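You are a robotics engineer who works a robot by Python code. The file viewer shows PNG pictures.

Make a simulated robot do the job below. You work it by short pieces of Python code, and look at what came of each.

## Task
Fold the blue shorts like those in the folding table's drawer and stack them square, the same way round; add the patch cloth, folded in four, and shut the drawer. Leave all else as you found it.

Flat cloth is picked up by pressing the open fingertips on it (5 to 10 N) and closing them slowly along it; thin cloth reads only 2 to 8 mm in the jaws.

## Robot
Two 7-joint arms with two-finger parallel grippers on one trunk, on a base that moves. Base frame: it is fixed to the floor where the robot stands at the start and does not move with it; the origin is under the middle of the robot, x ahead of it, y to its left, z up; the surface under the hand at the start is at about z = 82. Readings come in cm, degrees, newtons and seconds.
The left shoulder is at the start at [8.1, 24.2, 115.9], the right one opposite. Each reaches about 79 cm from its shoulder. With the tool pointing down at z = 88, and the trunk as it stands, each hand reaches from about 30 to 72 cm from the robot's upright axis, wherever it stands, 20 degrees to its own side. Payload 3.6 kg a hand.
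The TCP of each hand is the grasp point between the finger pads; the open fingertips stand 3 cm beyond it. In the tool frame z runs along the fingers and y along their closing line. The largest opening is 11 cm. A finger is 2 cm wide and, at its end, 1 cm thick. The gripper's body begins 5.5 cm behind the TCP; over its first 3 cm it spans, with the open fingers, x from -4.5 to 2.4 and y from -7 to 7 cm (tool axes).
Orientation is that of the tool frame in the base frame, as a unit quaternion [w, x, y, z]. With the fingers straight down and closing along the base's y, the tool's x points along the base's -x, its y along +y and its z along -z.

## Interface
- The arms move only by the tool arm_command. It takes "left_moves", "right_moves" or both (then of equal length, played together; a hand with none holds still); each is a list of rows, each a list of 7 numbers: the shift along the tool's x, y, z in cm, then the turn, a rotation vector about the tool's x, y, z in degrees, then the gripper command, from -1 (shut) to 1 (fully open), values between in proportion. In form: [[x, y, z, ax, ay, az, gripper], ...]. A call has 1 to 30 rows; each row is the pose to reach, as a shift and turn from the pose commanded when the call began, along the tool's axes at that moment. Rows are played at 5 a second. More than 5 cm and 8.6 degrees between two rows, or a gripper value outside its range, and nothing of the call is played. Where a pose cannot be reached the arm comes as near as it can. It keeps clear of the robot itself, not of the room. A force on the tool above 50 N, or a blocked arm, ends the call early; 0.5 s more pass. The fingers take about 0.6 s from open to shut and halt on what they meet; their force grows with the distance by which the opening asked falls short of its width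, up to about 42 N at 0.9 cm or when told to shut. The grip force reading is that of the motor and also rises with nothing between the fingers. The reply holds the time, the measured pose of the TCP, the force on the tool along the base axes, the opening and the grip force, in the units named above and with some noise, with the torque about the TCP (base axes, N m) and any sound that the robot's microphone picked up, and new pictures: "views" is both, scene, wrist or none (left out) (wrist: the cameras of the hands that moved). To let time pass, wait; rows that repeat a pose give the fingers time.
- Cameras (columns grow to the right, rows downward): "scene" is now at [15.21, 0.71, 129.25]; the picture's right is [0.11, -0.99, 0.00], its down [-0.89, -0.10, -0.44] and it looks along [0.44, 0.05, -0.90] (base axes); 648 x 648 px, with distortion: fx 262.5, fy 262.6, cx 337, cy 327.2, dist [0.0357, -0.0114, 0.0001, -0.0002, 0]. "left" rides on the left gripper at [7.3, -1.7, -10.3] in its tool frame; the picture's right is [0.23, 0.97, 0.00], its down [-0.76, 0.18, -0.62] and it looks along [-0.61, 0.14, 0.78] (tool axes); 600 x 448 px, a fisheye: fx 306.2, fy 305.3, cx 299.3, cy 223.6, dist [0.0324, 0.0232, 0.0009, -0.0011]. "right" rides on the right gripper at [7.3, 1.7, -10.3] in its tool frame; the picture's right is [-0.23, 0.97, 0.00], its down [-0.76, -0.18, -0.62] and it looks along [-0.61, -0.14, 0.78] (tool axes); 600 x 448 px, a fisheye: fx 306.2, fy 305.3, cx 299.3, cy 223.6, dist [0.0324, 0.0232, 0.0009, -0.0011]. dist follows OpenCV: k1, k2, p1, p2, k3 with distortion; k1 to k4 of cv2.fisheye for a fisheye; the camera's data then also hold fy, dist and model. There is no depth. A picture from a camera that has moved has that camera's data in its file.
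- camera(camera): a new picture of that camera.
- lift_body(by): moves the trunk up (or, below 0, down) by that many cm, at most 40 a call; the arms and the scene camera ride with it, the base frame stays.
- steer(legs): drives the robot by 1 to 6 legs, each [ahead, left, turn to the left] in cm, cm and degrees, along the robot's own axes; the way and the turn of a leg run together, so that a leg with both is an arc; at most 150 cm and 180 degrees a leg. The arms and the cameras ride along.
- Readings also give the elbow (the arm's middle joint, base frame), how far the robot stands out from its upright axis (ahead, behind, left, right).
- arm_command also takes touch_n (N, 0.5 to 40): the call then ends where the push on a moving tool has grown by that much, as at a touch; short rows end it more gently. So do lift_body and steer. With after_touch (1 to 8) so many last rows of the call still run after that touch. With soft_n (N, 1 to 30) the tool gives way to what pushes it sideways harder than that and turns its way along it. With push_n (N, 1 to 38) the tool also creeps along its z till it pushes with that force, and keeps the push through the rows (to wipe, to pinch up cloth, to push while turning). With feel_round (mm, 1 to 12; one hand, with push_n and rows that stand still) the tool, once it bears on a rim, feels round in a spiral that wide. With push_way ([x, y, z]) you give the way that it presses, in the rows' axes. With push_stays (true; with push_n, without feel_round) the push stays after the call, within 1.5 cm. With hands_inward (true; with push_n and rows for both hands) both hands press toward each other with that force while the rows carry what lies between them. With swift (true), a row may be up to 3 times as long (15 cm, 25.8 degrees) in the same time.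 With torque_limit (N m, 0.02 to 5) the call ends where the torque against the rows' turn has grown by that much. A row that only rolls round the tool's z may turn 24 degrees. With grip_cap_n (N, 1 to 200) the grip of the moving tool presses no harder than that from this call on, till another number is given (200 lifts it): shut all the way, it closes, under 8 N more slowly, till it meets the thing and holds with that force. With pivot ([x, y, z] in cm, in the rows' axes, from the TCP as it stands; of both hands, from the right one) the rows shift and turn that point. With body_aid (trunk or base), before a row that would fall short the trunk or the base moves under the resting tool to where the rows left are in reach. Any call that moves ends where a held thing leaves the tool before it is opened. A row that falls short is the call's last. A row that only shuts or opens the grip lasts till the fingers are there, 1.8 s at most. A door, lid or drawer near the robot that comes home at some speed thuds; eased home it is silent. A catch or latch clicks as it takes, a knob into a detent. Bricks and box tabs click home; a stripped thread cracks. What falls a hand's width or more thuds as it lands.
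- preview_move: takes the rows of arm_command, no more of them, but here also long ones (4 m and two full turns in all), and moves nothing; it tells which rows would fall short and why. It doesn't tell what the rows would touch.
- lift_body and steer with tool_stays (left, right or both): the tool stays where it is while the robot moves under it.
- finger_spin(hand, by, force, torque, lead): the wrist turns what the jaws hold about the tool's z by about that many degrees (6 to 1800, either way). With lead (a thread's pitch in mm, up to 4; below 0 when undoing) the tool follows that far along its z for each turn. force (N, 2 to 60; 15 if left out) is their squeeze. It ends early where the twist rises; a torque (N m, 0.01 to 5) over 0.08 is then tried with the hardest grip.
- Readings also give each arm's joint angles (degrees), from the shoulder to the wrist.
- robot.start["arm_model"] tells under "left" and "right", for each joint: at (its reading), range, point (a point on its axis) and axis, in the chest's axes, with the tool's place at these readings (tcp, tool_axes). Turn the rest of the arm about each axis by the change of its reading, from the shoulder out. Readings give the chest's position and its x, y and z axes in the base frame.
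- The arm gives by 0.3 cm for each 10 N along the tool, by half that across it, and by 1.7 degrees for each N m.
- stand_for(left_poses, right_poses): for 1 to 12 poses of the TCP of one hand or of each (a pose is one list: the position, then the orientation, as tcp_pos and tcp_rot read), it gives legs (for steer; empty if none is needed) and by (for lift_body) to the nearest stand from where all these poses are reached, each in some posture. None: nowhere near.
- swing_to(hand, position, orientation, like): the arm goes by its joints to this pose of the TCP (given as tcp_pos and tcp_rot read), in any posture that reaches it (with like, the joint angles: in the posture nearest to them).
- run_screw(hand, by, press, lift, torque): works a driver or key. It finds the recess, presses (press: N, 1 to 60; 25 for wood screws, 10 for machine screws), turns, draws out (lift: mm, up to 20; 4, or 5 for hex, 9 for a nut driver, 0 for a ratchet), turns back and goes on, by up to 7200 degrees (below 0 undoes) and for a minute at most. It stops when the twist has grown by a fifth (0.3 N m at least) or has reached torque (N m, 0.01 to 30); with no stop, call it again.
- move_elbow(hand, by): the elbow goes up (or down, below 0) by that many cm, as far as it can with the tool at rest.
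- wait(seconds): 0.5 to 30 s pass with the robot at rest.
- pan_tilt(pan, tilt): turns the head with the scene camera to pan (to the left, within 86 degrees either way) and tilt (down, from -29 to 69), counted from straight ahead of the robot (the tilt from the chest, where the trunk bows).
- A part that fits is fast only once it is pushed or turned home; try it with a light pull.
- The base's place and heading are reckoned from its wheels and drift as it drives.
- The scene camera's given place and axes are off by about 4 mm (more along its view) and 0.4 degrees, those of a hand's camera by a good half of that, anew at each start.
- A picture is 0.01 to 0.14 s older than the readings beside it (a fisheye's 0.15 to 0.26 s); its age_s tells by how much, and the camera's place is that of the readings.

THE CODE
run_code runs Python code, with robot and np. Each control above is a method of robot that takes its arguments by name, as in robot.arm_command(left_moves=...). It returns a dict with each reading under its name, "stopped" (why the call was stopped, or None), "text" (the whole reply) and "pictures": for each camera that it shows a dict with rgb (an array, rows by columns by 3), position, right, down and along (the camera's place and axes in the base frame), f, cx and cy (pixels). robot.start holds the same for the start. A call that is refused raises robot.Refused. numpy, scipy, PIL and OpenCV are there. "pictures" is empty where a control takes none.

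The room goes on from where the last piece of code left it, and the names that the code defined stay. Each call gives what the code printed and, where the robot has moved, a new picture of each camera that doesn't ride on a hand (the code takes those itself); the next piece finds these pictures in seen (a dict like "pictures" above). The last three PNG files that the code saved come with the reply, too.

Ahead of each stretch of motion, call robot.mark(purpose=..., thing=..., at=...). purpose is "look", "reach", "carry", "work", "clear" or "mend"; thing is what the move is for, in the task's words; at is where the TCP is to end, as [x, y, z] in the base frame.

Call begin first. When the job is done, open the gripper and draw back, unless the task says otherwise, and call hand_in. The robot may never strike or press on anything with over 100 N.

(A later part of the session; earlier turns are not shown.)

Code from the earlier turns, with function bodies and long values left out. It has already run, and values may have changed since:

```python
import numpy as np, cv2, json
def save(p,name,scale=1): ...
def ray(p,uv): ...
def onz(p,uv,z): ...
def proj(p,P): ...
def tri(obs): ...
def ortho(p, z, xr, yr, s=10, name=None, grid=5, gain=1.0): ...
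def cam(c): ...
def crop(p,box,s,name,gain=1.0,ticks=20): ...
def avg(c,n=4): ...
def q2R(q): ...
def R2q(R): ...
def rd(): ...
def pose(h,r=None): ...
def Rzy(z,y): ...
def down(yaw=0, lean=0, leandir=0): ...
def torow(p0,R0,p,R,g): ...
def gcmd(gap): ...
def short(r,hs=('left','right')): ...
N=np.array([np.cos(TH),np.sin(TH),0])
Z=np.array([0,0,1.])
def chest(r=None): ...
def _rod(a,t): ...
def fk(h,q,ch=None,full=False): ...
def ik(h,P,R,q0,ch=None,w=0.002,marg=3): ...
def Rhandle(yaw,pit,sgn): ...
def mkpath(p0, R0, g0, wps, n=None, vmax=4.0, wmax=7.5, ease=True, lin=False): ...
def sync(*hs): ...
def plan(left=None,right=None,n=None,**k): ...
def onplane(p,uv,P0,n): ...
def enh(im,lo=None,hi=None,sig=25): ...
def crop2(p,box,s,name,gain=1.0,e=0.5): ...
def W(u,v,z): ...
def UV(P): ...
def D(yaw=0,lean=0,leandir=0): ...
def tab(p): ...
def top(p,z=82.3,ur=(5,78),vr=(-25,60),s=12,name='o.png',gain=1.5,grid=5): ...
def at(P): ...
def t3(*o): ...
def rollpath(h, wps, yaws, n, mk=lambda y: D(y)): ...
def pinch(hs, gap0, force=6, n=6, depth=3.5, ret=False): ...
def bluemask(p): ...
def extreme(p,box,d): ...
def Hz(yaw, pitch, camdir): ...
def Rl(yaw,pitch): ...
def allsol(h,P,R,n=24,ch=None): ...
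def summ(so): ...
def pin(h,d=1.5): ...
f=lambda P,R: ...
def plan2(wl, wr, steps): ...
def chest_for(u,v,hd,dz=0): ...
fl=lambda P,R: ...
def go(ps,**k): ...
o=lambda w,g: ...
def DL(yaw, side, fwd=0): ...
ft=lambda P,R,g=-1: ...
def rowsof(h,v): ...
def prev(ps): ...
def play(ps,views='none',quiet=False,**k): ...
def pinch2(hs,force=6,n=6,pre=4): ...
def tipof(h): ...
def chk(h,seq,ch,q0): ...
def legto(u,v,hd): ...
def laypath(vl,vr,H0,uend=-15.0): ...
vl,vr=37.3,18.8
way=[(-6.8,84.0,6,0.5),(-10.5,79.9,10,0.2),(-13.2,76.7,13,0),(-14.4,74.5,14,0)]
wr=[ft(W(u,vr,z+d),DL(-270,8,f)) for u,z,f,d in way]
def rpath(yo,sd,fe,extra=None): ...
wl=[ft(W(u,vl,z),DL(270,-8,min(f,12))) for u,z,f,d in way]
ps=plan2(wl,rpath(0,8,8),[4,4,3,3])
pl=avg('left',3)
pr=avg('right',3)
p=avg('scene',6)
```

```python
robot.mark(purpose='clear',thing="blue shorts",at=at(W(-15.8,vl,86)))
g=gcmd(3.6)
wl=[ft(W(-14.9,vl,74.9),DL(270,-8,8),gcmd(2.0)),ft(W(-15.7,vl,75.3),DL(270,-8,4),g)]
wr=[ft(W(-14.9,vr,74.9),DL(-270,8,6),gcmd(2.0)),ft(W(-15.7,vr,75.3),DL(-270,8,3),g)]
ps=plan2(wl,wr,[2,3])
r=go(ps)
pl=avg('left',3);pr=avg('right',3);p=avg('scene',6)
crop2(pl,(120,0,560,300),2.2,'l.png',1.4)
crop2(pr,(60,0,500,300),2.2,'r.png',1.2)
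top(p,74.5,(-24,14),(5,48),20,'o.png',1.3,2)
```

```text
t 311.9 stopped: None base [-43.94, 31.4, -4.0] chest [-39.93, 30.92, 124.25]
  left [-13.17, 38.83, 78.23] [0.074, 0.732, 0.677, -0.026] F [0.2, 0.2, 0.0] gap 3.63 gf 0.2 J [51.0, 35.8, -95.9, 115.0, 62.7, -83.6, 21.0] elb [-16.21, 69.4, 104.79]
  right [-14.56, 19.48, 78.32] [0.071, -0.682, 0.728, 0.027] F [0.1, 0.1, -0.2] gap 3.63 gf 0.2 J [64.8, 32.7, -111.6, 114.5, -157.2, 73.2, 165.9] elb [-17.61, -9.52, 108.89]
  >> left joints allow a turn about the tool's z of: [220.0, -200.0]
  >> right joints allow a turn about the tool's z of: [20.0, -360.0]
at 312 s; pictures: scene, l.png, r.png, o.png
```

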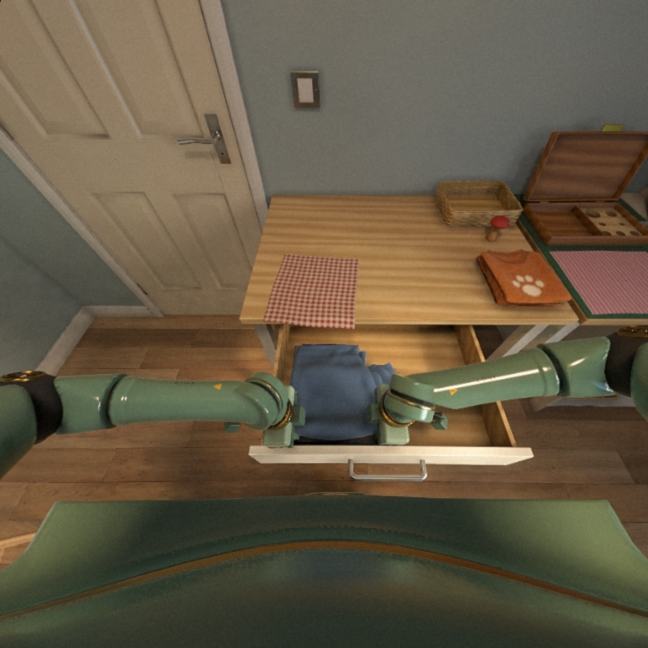

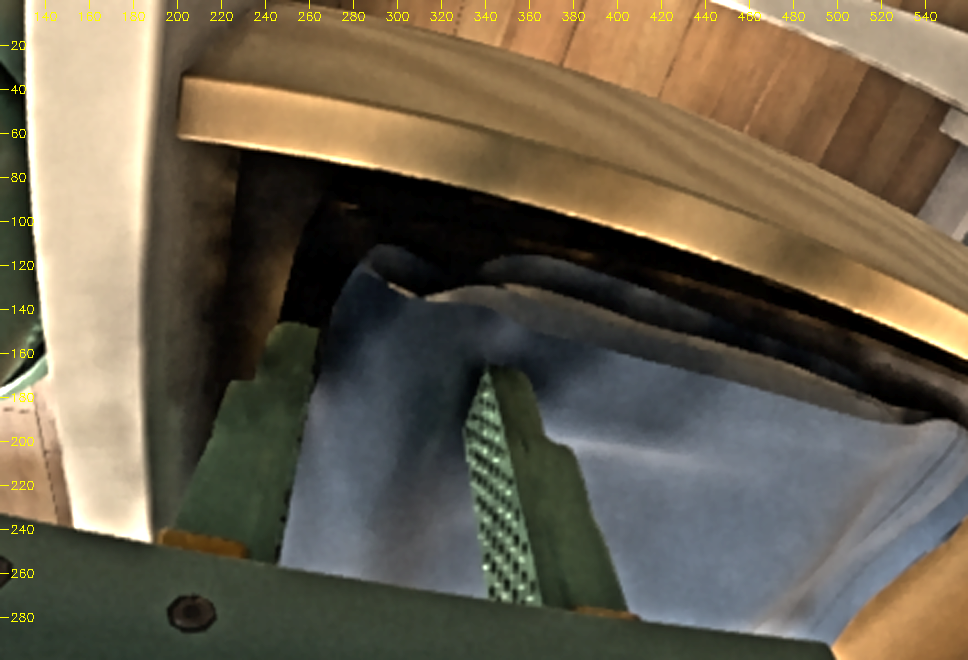

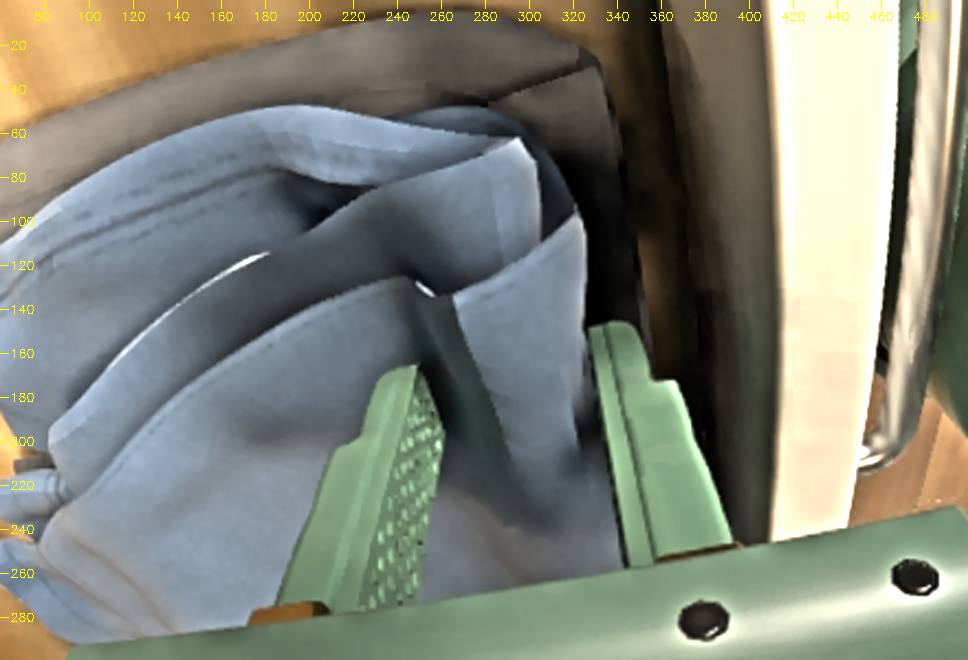

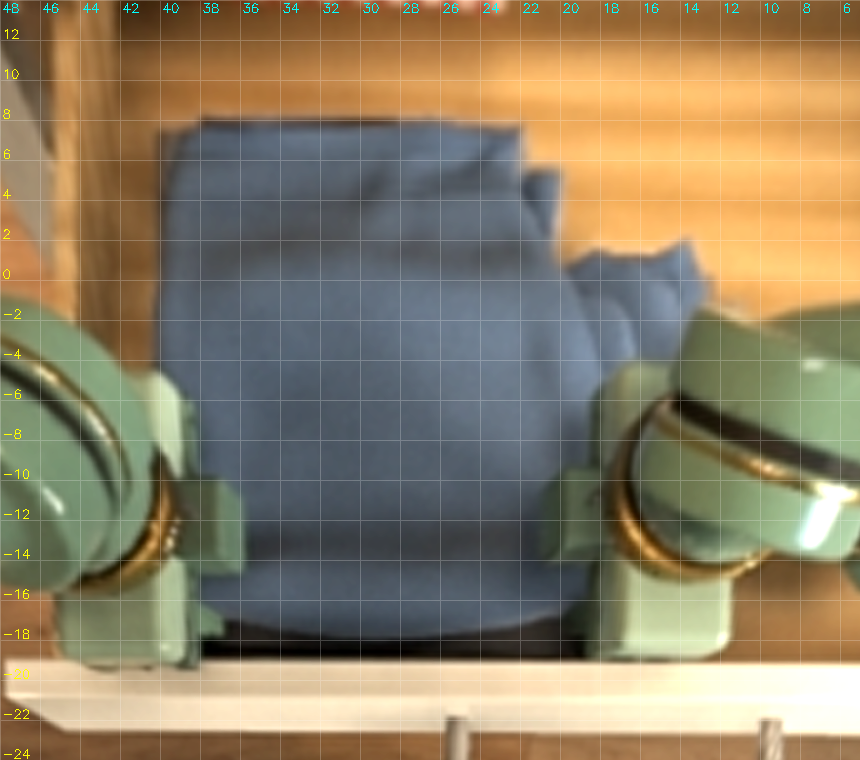

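```python
top(p,82.1,(3,43),(15,53),22,'o.png',1.2,2)
qL=np.array([72.5,7.0,-79.4,40.3,95.4,-79.2,-35.4]);qR=np.array([76.4,7.9,-90.2,39.4,-117.7,74.4,100.4])
for bu,bv,dz in [(-46,28.3,0),(-46,28.3,-12),(-46,28.3,-20),(-43.5,33,0),(-43.5,33,-8),(-43.5,33,-14),(-39,33,0)]:
    ch=chest_for(bu,bv,0,dz)
    print(bu,bv,dz,chk('left',[(W(23.8,44.2,82.1),DL(265,-10,0))],ch,qL),chk('right',[(W(22.2,24,82.1),DL(-275,10,0))],ch,qR))
print(np.round(UV(D(270).as_matrix().T),2),np.round(UV(D(265).as_matrix().T),2))
```

```text
-46 28.3 0 [(5.1, [76, 1, -75, 11, 102, -73, -67])] [(5.5, [76, -9, -88, 11, -109, 69, 94])]
-46 28.3 -12 [(0.4, [92, 1, -67, 11, 105, -99, -56])] [(0.9, [93, -10, -85, 11, -117, 93, 87])]
-46 28.3 -20 [(0.0, [99, 16, -72, 43, 120, -112, -32])] [(0.0, [105, 2, -89, 38, -114, 102, 99])]
-43.5 33 0 [(3.7, [76, -3, -79, 11, 105, -75, -63])] [(2.9, [76, -5, -87, 11, -110, 75, 88])]
-43.5 33 -8 [(0.4, [86, -3, -69, 11, 104, -93, -55])] [(0.0, [87, 1, -89, 26, -113, 90, 91])]
-43.5 33 -14 [(0.0, [91, 11, -73, 42, 113, -104, -33])] [(0.0, [96, 11, -90, 48, -115, 95, 102])]
-39 33 0 [(0.5, [75, -3, -73, 11, 102, -82, -60])] [(0.0, [75, -1, -88, 22, -113, 81, 93])]
[[ 0.  1.  0.]
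 [ 1. -0. -0.]
 [ 0.  0. -1.]] [[ 0.09  1.    0.  ]
 [ 1.   -0.09 -0.  ]
 [ 0.    0.   -1.  ]]
at 312 s; pictures: o.png
```

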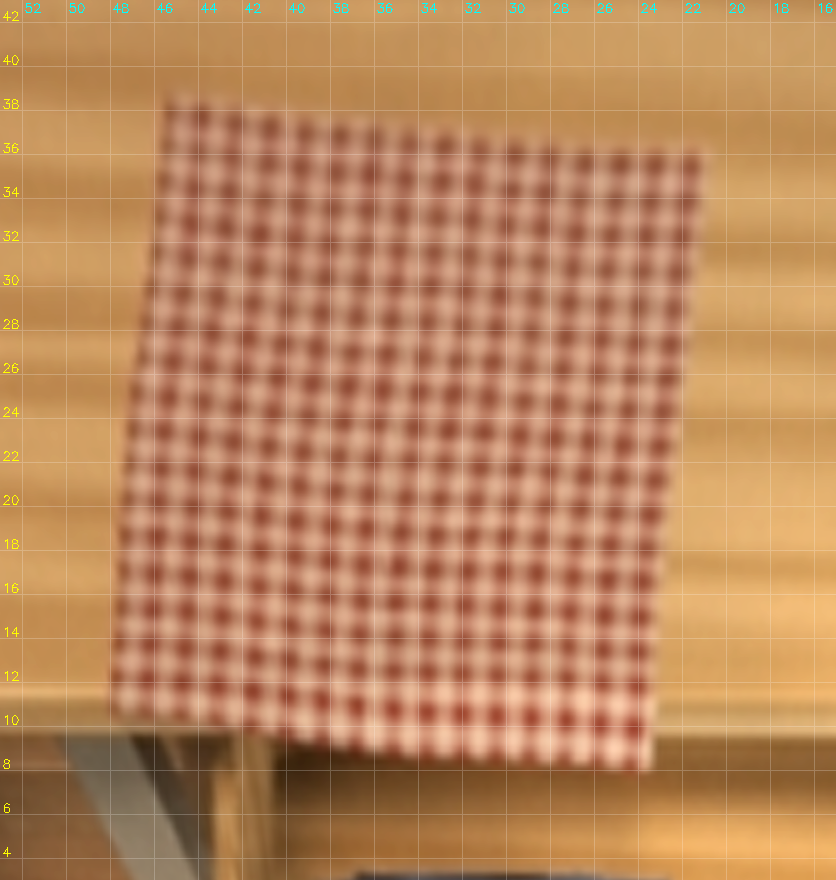

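```python
robot.mark(purpose='clear',thing="blue shorts",at=at(W(-15.5,vl,85)))
g=gcmd(3.6); g4=gcmd(4.2)
PL=DL(265,-10,0); PR=DL(-275,10,0)
wl=[ft(W(-15.8,vl,78.5),DL(270,-8,3),g),ft(W(-14.5,vl+0.5,82.5),DL(270,-8,2),g),ft(W(0,41,89),DL(267,-9,1),g4),ft(W(12,44,91),PL,g4)]
wr=[ft(W(-15.8,vr,78.5),DL(-270,8,2),g),ft(W(-14.5,vr+0.5,82.5),DL(-270,8,1),g),ft(W(0,21,89),DL(-273,9,0),g4),ft(W(11,23,91),PR,g4)]
ps=plan2(wl,wr,[2,2,5,5])
r=go(ps)
p=avg('scene',6)
top(p,74.5,(-24,14),(5,48),20,'o.png',1.3,2)
crop2(p,(260,320,430,470),5.5,'s.png',1.3)
pl=avg('left',3);pr=avg('right',3)
crop2(pr,(0,0,600,448),1.6,'r.png',1.2)
```

```text
t 315.2 stopped: None base [-43.94, 31.4, -4.0] chest [-39.9, 30.92, 124.22]
  left [15.21, 43.74, 93.9] [0.062, 0.758, 0.646, -0.062] F [-0.3, 0.1, 0.0] gap 4.14 gf 0.0 J [76.8, 26.6, -77.2, 66.3, 110.2, -96.7, -28.3] elb [-7.7, 64.3, 115.11]
  right [12.48, 21.79, 94.02] [0.057, -0.648, 0.757, 0.062] F [-0.1, 0.3, 0.0] gap 4.22 gf 0.0 J [86.2, 12.9, -95.3, 61.9, -112.9, 85.3, 118.3] elb [-9.49, 0.39, 118.49]
  >> left joints allow a turn about the tool's z of: [140.0, -230.0]
  >> right joints allow a turn about the tool's z of: [60.0, -290.0]
at 315 s; pictures: scene, o.png, s.png, r.png
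```

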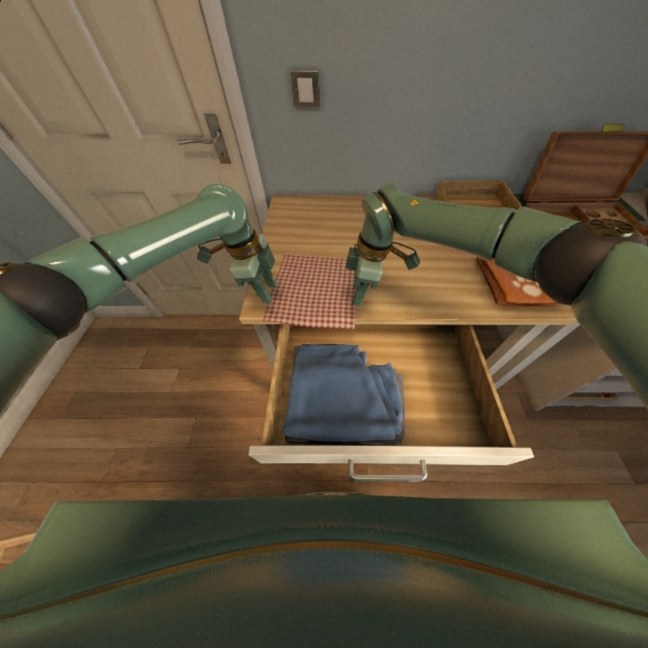

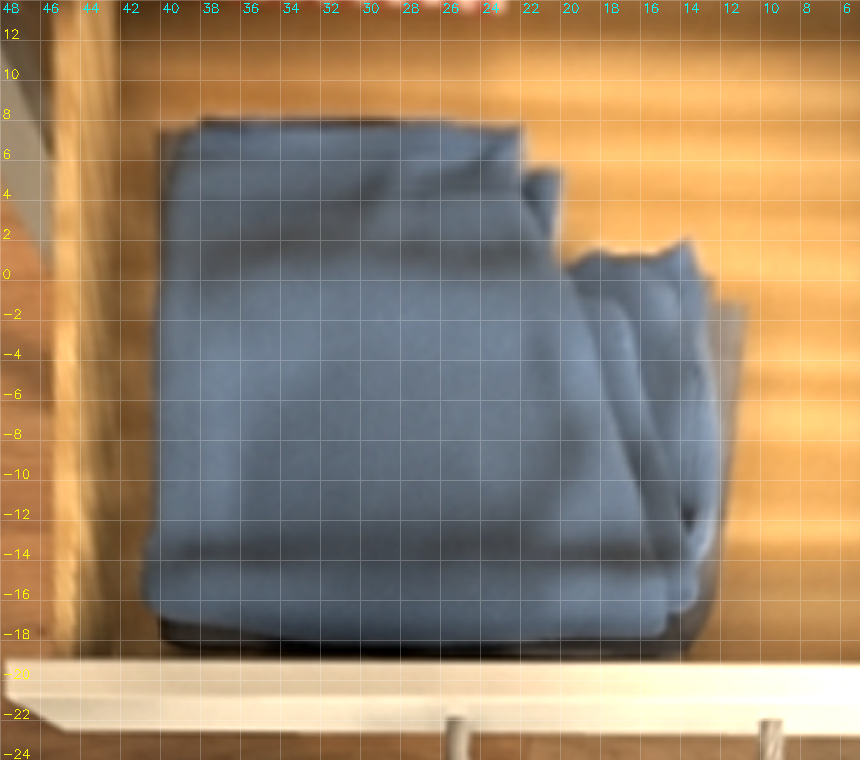

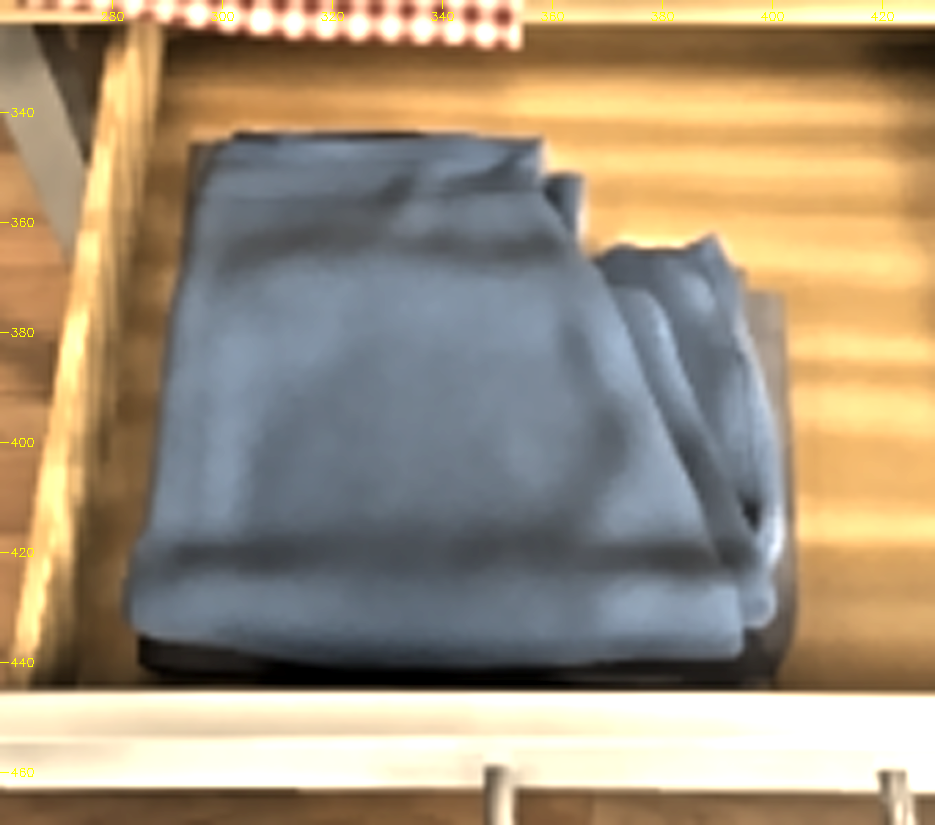

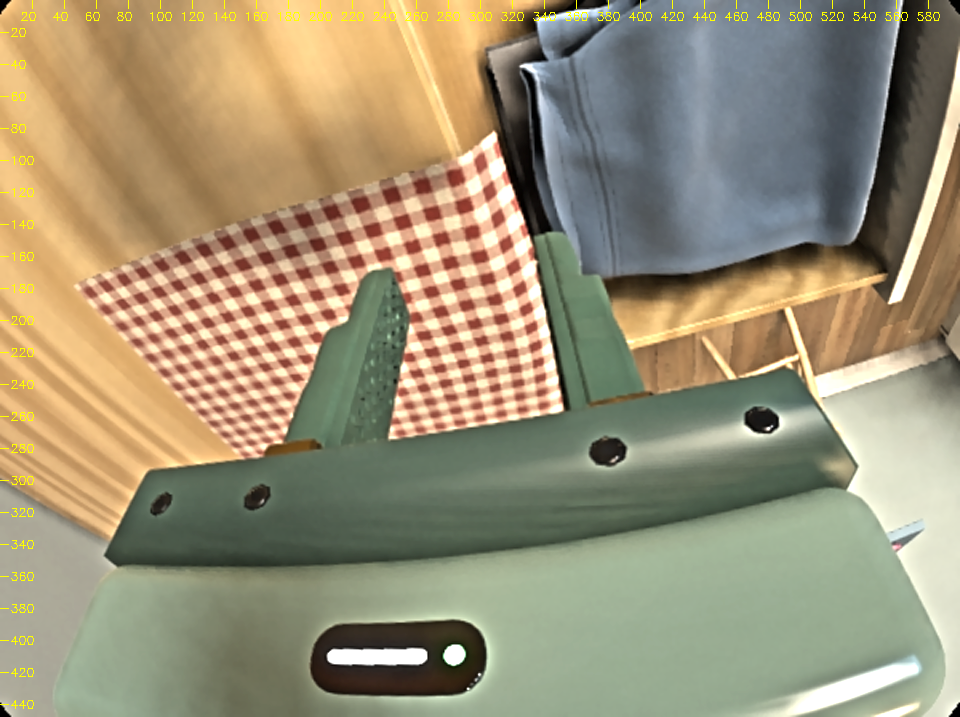

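```python
print('band R',t3((pr,(326,41)),(p,(358,345))))
print('fold L',t3((pr,(535,150)),(p,(284.5,433))))
crop2(pl,(0,0,600,448),1.6,'l.png',1.2)
top(pl,82.1,(3,43),(15,53),22,'o.png',1.2,1)
top(pr,82.1,(3,43),(15,53),22,'o2.png',1.2,1)
```

```text
band R (array([ 7.11, 21.81, 75.05]), array([0.19, 0.19]))
fold L (array([-16.72,  40.01,  76.09]), array([0.12, 0.12]))
at 315 s; pictures: l.png, o.png, o2.png
```

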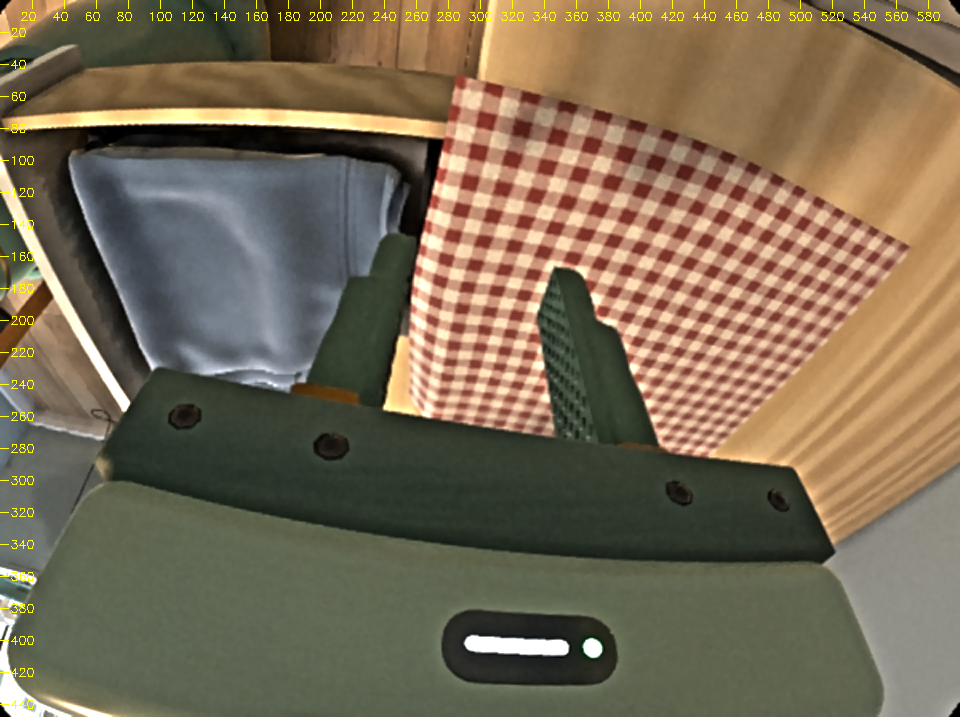

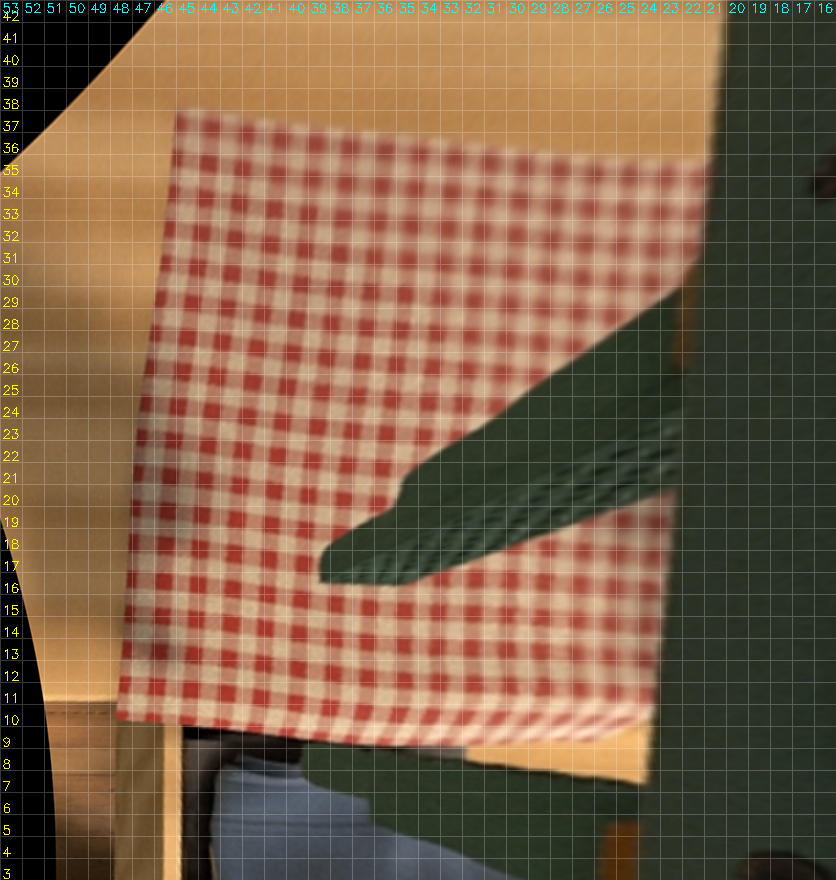

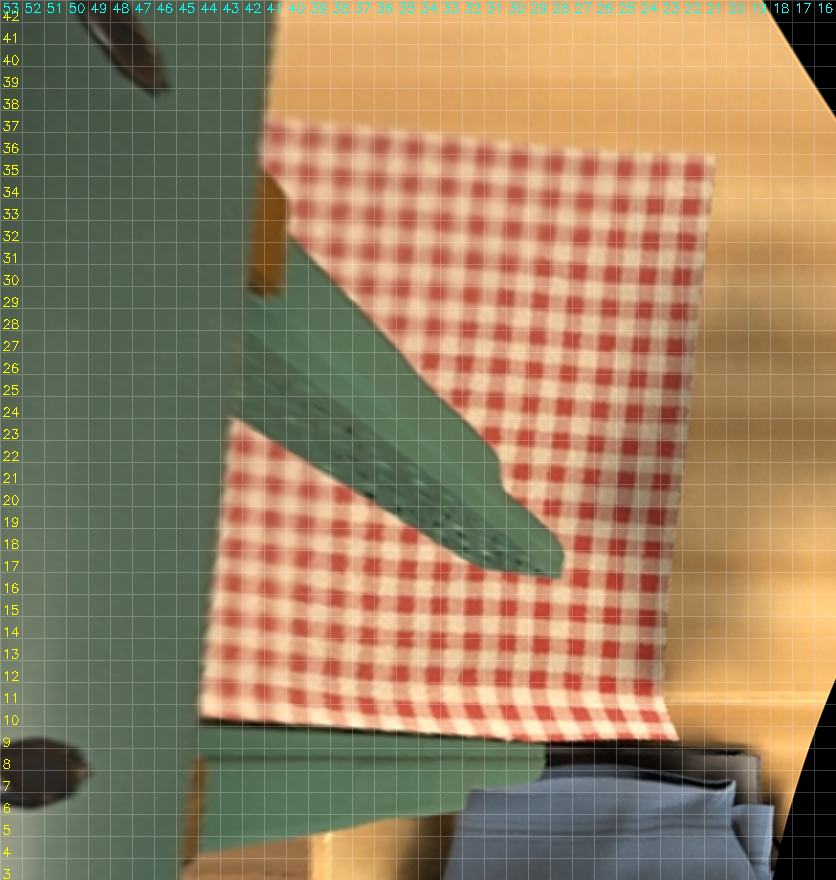

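```python
robot.mark(purpose='reach',thing="patch cloth",at=at(W(24,44.2,86)))
r=robot.lift_body(by=-20,tool_stays='both'); short(r); sync()
print(r['chest axes'],r['stands out'],UV(tipof('left')),UV(tipof('right')))
AL=W(24.0,44.2,0);AR=W(22.3,24.2,0)
ps=plan2([ft(AL+Z*87,PL,g4)],[ft(AR+Z*87,PR,g4)],[6])
print(prev(plan2([ft(AL+Z*87,PL,g4),ft(AL+Z*81.8,PL,g4)],[ft(AR+Z*87,PR,g4),ft(AR+Z*81.8,PR,g4)],[6,3])))
```

```text
t 318.8 stopped: None base [-43.95, 31.4, -4.0] chest [-32.58, 30.42, 104.2]
  left [15.12, 43.75, 93.98] [0.064, 0.758, 0.646, -0.06] F [-0.1, 0.0, 0.1] gap 4.14 gf 0.2 J [110.3, 38.0, -76.9, 92.5, 138.2, -118.4, 0.9] elb [-1.59, 69.4, 105.4]
  right [12.52, 21.75, 94.05] [0.06, -0.646, 0.758, 0.061] F [-0.2, 0.0, -0.2] gap 4.22 gf 0.0 J [118.4, 22.8, -88.1, 87.9, -109.9, 105.7, 127.5] elb [-3.9, -5.29, 109.21]
[[0.9495, -0.0684, -0.3064], [0.0718, 0.9974, 0.0], [0.3056, -0.022, 0.9519]] [63.0, 30.0, 48.0, 40.0] [12.04 44.17 91.03] [10.97 23.08 91.09]
every row is in reach
at 319 s; pictures: scene
```

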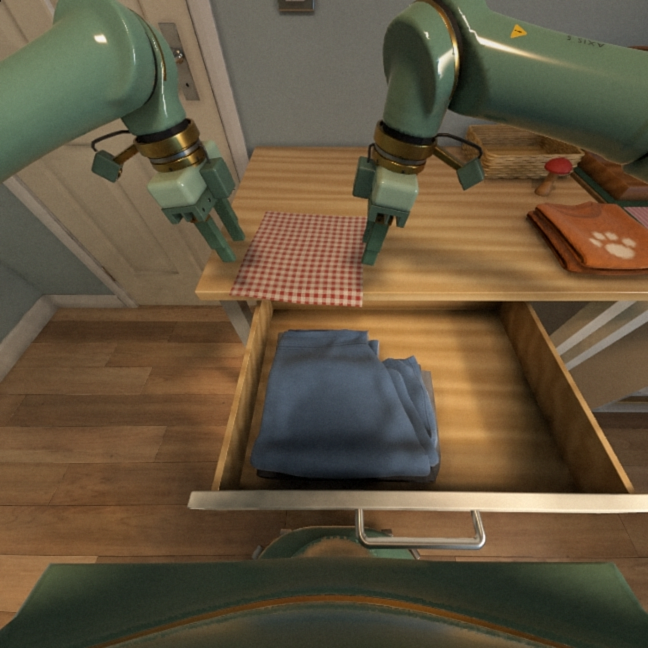

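```python
PL=DL(265,-5,0); PR=DL(-275,5,0)
ps=plan2([ft(AL+Z*87.5-N*2.5,PL,g4),ft(AL+Z*85,PL,g4)],[ft(AR+Z*87.5-N*2.5,PR,g4),ft(AR+Z*85,PR,g4)],[4,3])
print(prev(plan2([ft(AL+Z*87,PL,g4),ft(AL+Z*81.7,PL,g4)],[ft(AR+Z*87,PR,g4),ft(AR+Z*81.7,PR,g4)],[6,3])))
r=go(ps)
pl=avg('left',3);pr=avg('right',3);p=avg('scene',4)
top(pl,82.1,(5,42),(30,52),24,'o.png',1.2,1)
top(pr,82.1,(5,42),(16,38),24,'o2.png',1.2,1)
```

```text
every row is in reach
t 320.8 stopped: None base [-43.95, 31.4, -4.0] chest [-32.56, 30.41, 104.2]
  left [26.99, 42.73, 87.91] [0.032, 0.759, 0.65, -0.032] F [-0.3, 0.5, 0.4] gap 4.14 gf 0.1 J [105.3, 16.8, -75.2, 48.9, 123.4, -118.6, -23.1] elb [2.01, 58.5, 102.99]
  right [23.9, 22.35, 87.94] [0.032, -0.65, 0.759, 0.03] F [-0.1, 0.0, 0.0] gap 4.22 gf 0.1 J [113.7, 1.5, -96.7, 42.1, -110.4, 104.8, 101.9] elb [-1.32, 6.0, 106.5]
  >> left joints allow a turn about the tool's z of: [160.0, -210.0]
  >> right joints allow a turn about the tool's z of: [70.0, -270.0]
at 321 s; pictures: scene, o.png, o2.png
```

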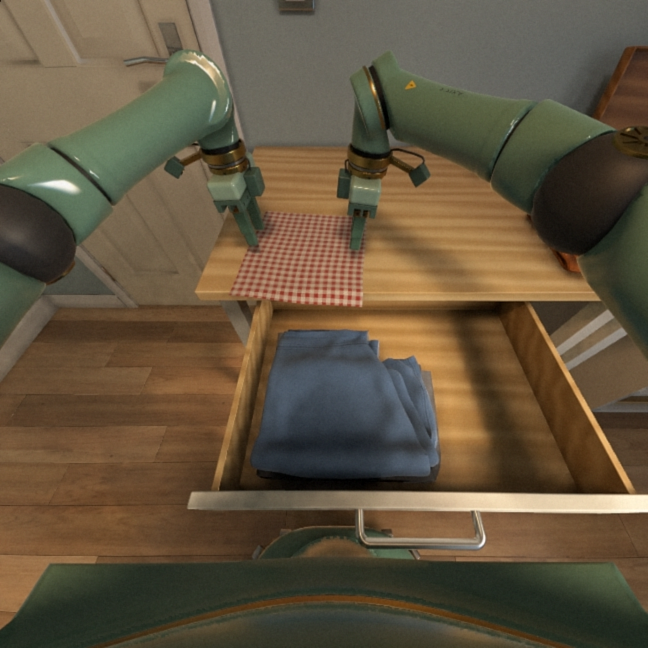

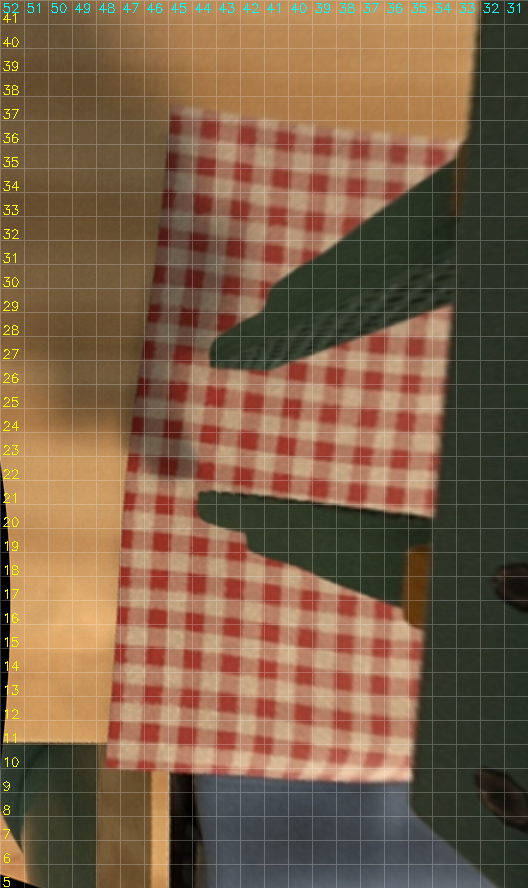

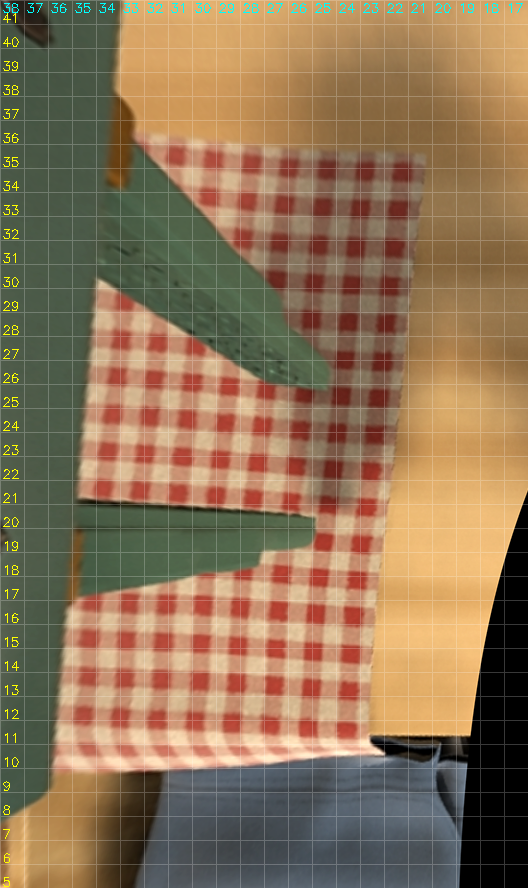

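```python
AL=W(23.6,44.1,0);AR=W(22.1,23.9,0)
ps=plan2([ft(AL+Z*82.65,PL,g4)],[ft(AR+Z*82.65,PR,g4)],[3])
r=go(ps,quiet=True)
r=pinch2(['left','right'],force=6,n=7,pre=4)
print(UV(tipof('left')),UV(tipof('right')))
pl=avg('left',3);pr=avg('right',3)
crop2(pl,(120,20,500,320),2.2,'l.png',1.2);crop2(pr,(100,20,480,320),2.2,'r.png',1.2)
```

```text
t 326.0 stopped: None base [-43.94, 31.4, -4.0] chest [-32.68, 30.41, 104.21]
  left [26.56, 42.53, 85.3] [0.029, 0.76, 0.648, -0.031] F [-0.6, 1.3, 5.0] gap 0.18 gf 41.7 J [102.4, 17.3, -75.3, 50.7, 120.4, -115.8, -23.9] elb [1.9, 58.7, 101.49]
  right [23.63, 22.15, 85.12] [0.032, -0.649, 0.76, 0.031] F [-0.6, -0.5, 7.0] gap 0.18 gf 38.4 J [110.7, 2.7, -96.5, 44.5, -111.1, 101.4, 104.6] elb [-1.2, 5.3, 104.88]
  >> left joints allow a turn about the tool's z of: [150.0, -220.0]
  >> right joints allow a turn about the tool's z of: [70.0, -270.0]
[23.52 44.02 82.31] [22.03 24.01 82.13]
at 326 s; pictures: scene, l.png, r.png
```

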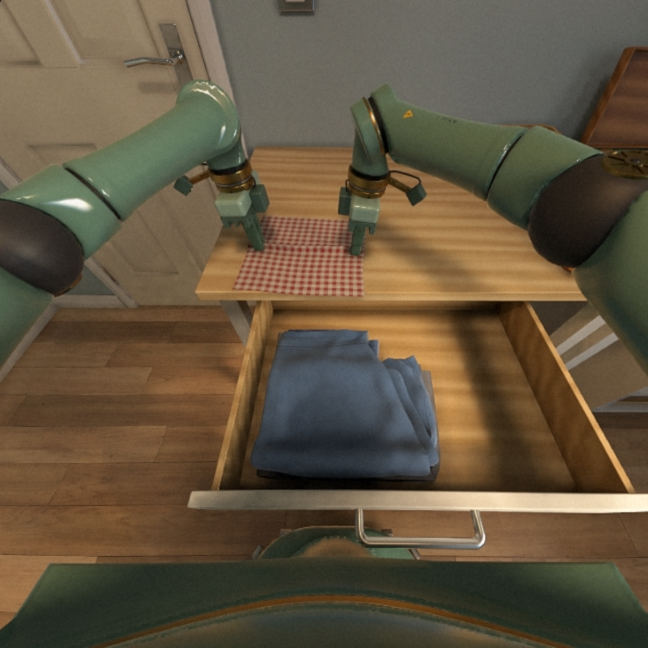

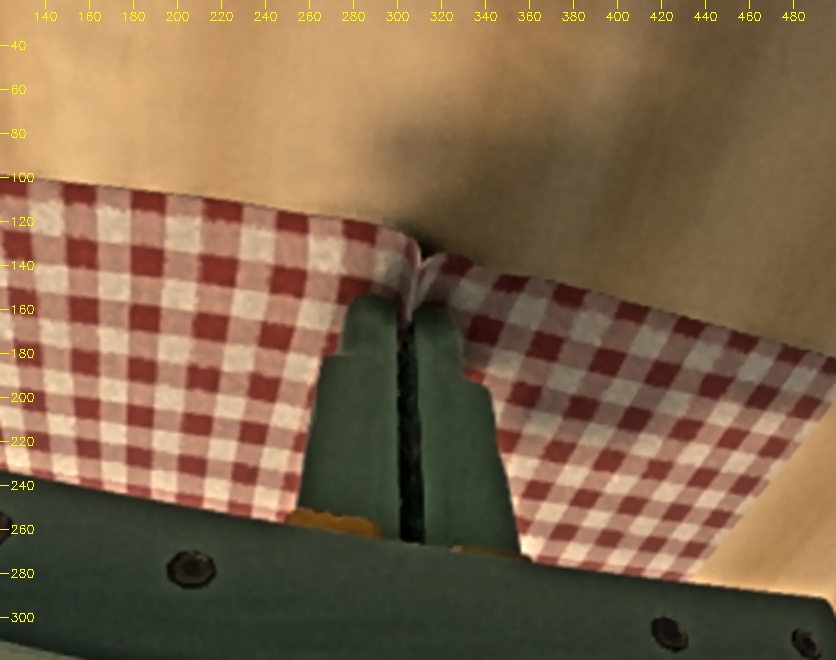

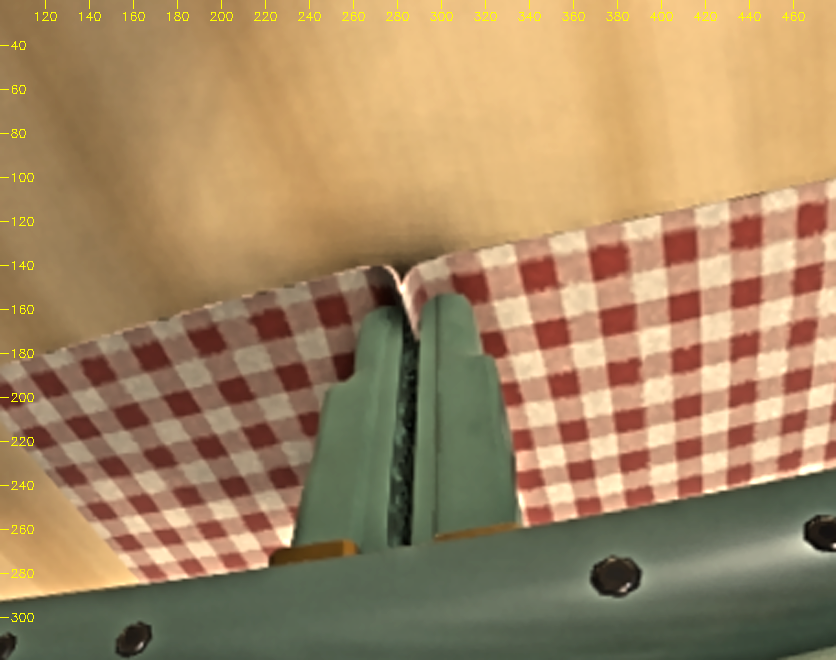

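```python
top(pl,82.1,(5,42),(30,52),24,'o.png',1.2,1)
top(pr,82.1,(5,42),(16,38),24,'o2.png',1.2,1)
vL,vR=42.6,22.55
def two(u,z,f,g=-1,yaw=0,du=0): return ft(W(u+du,vL,z),DL(270+yaw,-5,f),g),ft(W(u-du,vR,z),DL(-270+yaw,5,f),g)
lay=[(30,94.3,18),(27,93.3,18),(24,91.8,20),(21,88.8,24),(18.5,85.8,30),(16.5,83.0,38)]
up=[(ft(W(23.8,43.9,86),PL),ft(W(22.3,23.9,86),PR)),two(26.5,92.5,8,yaw=-2,du=0.35),two(32,95.6,18)]
full=up+[two(*x) for x in lay]
print(prev(plan2([x[0] for x in full],[x[1] for x in full],[3,4,4,2,2,2,2,2,2])))
robot.mark(purpose='work',thing="patch cloth",at=at(W(31,vL,98.5)))
ps=plan2([x[0] for x in up],[x[1] for x in up],[3,4,5])
print(prev(ps))
```

```text
right hand would fall short: row 9, 10, 11, 12 (row 9: the arm is stretched; short by 1.5 cm and 2.0 degrees; another posture of the arm reaches the last pose; with body_aid the robot looks for a place from which the rows are in reach)
right hand would fall short: row 10, 11, 12 (row 10: the arm is stretched; short by 0.8 cm and 1.0 degrees; the last pose is in reach with the trunk moved by -10.0 cm; with body_aid the robot looks for a place from which the rows are in reach)
at 326 s; pictures: scene, o.png, o2.png
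```

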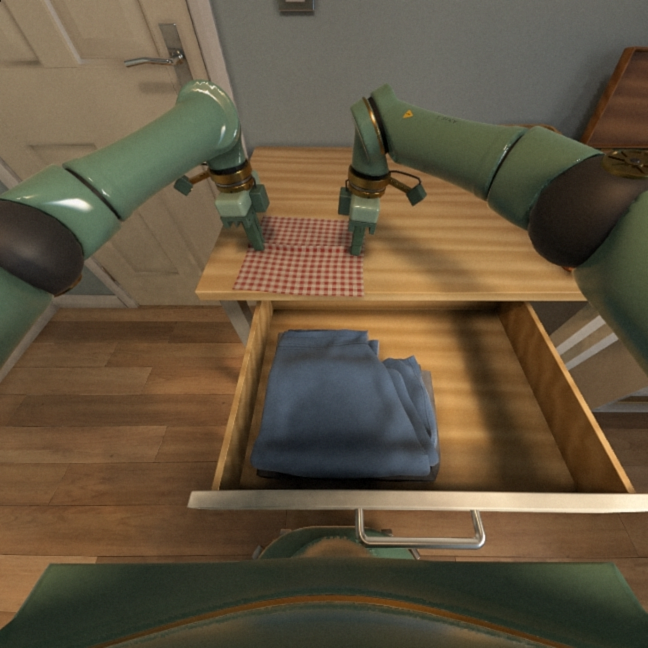

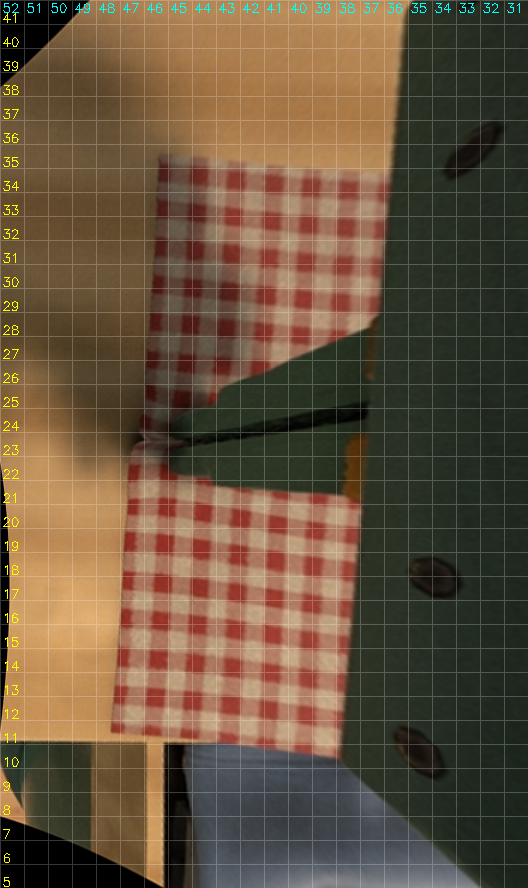

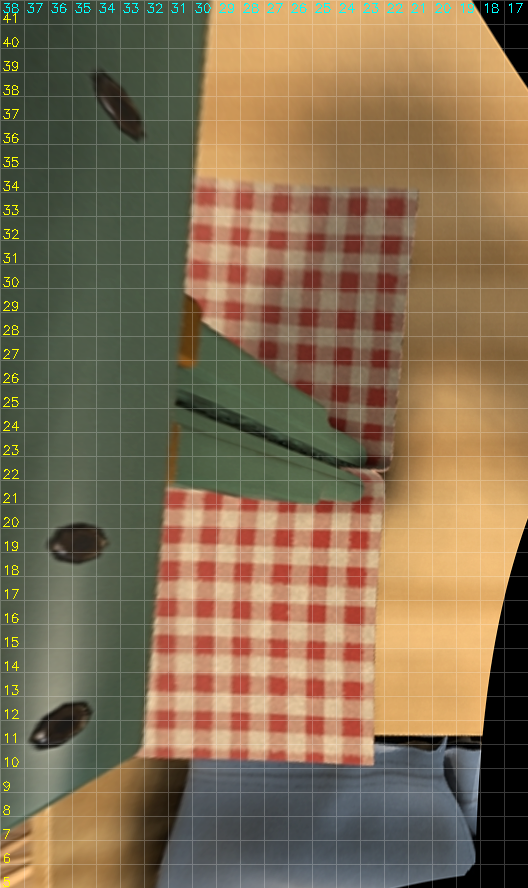

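```python
vL,vR=38.5,18.45
lay=[(30,94.3,22),(27,93.3,22),(24,91.8,24),(21,88.8,28),(18.5,85.8,34),(16.5,83.0,40)]
up=[(ft(W(23.8,43.7,86),DL(265,-5,3)),ft(W(22.3,23.7,86),DL(-275,5,3))),(ft(W(26.9,41.5,92.5),DL(268,-5,13)),ft(W(26.1,21.45,92.5),DL(-272,5,13))),two(32,95.8,23)]
full=up+[two(*x) for x in lay]
t=prev(plan2([x[0] for x in full],[x[1] for x in full],[3,4,4,2,2,2,2,2,2]));print(t)
if 'every row' in t:
    robot.mark(purpose='work',thing="patch cloth",at=at(W(31,vL,98.5)))
    ps=plan2([x[0] for x in up],[x[1] for x in up],[3,4,5])
    r=go(ps)
    pl=avg('left',3);pr=avg('right',3);p=avg('scene',4)
    crop2(pl,(120,0,500,300),2.2,'l.png',1.2);crop2(pr,(100,0,480,300),2.2,'r.png',1.2)
    crop2(p,(230,140,430,300),4.5,'s.png',1.2)
```

```text
every row is in reach
t 328.8 stopped: None base [-43.95, 31.4, -4.0] chest [-32.56, 30.39, 104.19]
  left [33.5, 36.6, 98.3] [0.174, 0.72, 0.663, 0.106] F [-0.4, 0.1, 0.3] gap 0.18 gf 42.2 J [114.2, 5.9, -71.4, 38.2, 102.5, -102.0, -28.0] elb [1.99, 52.59, 107.98]
  right [32.18, 15.98, 98.19] [0.168, -0.675, 0.709, -0.116] F [0.3, 0.3, 0.0] gap 0.18 gf 38.6 J [121.1, 4.4, -94.0, 35.2, -114.4, 91.5, 93.0] elb [-2.0, 4.49, 110.6]
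  >> left joints allow a turn about the tool's z of: [140.0, -200.0]
  >> right joints allow a turn about the tool's z of: [80.0, -260.0]
at 330 s; pictures: scene, l.png, r.png, s.png
```

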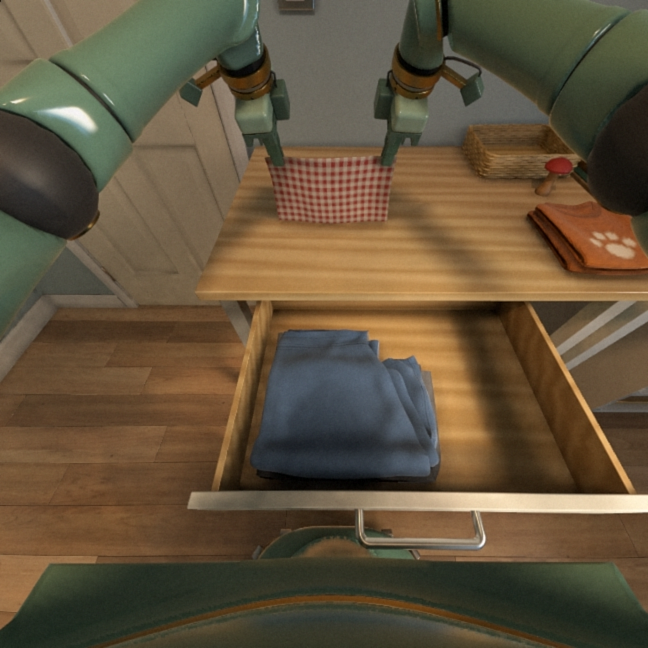

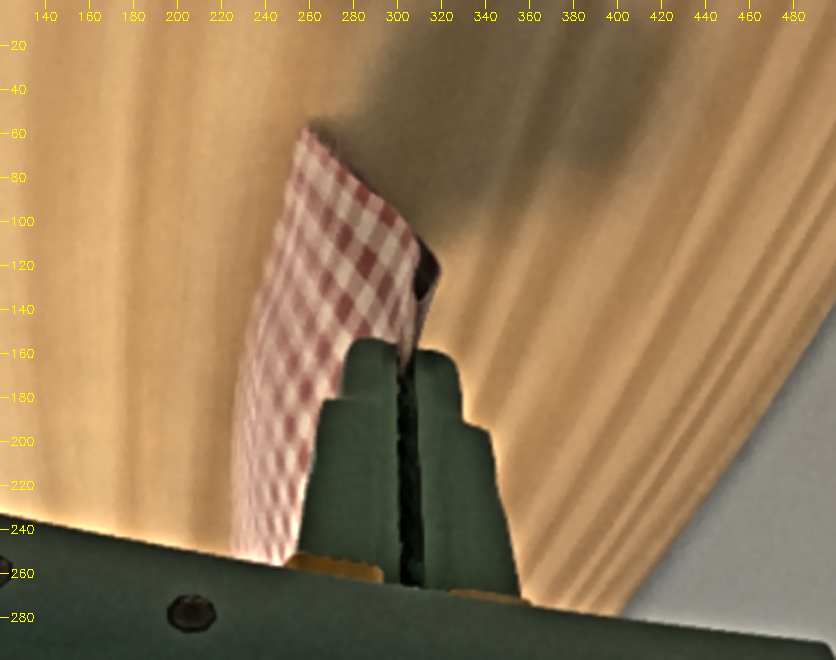

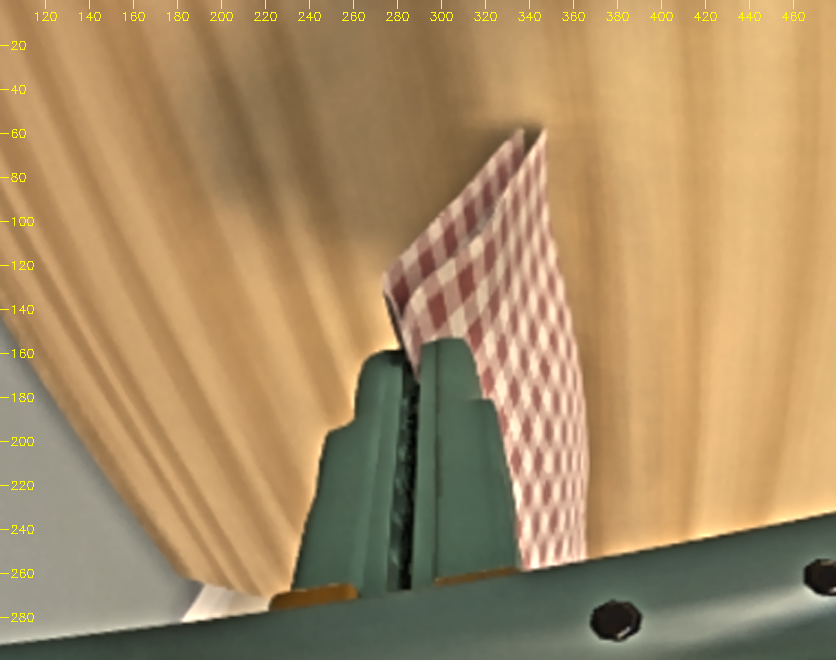

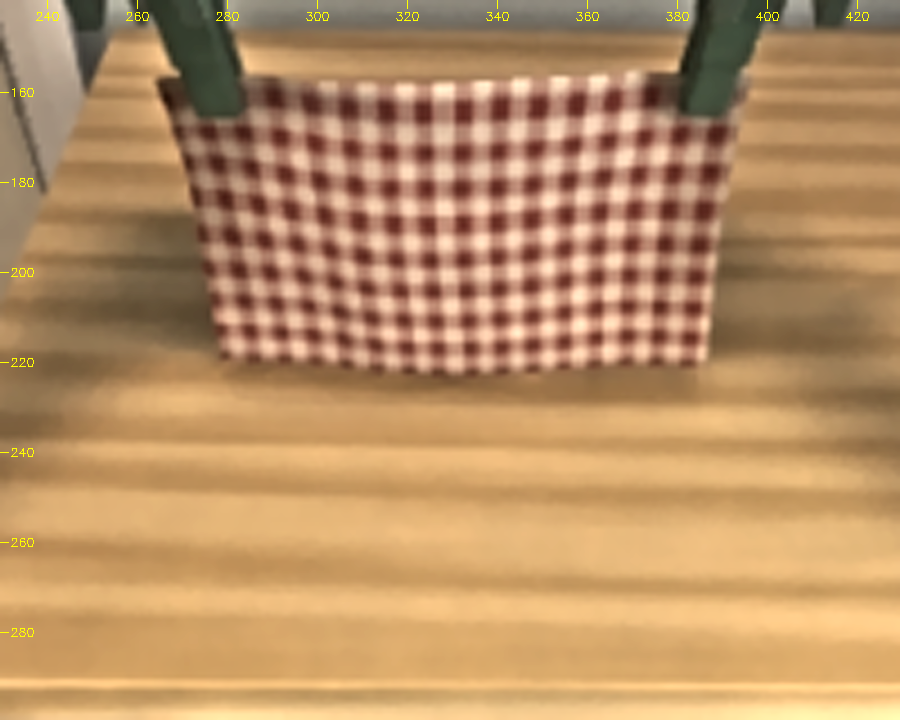

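```python
robot.mark(purpose='work',thing="patch cloth",at=at(W(14.6,vL,85.3)))
lay=[(31.2,94.2,23),(27.5,93.3,23),(23.5,91.6,25)]
w=[two(*x) for x in lay]
r=go(plan2([x[0] for x in w],[x[1] for x in w],[2,3,3]))
pl=avg('left',3);pr=avg('right',3);p=avg('scene',4)
crop2(pl,(120,0,500,300),2.2,'l.png',1.2);crop2(pr,(100,0,480,300),2.2,'r.png',1.2)
crop2(p,(230,140,430,300),4.5,'s.png',1.2)
```

```text
t 332.4 stopped: None base [-43.94, 31.4, -4.0] chest [-32.56, 30.41, 104.19]
  left [25.0, 37.18, 93.96] [0.185, 0.718, 0.661, 0.114] F [-0.3, 0.1, 0.0] gap 0.18 gf 41.5 J [108.7, 24.6, -77.1, 82.0, 103.3, -102.9, -2.4] elb [1.22, 62.61, 104.72]
  right [23.56, 16.58, 93.91] [0.178, -0.674, 0.706, -0.127] F [-0.2, 0.1, 0.0] gap 0.18 gf 38.7 J [120.0, 23.8, -94.7, 81.1, -123.2, 88.3, 122.0] elb [-4.2, -5.8, 109.61]
  >> left joints allow a turn about the tool's z of: [170.0, -180.0]
  >> right joints allow a turn about the tool's z of: [70.0, -300.0]
at 332 s; pictures: scene, l.png, r.png, s.png
```

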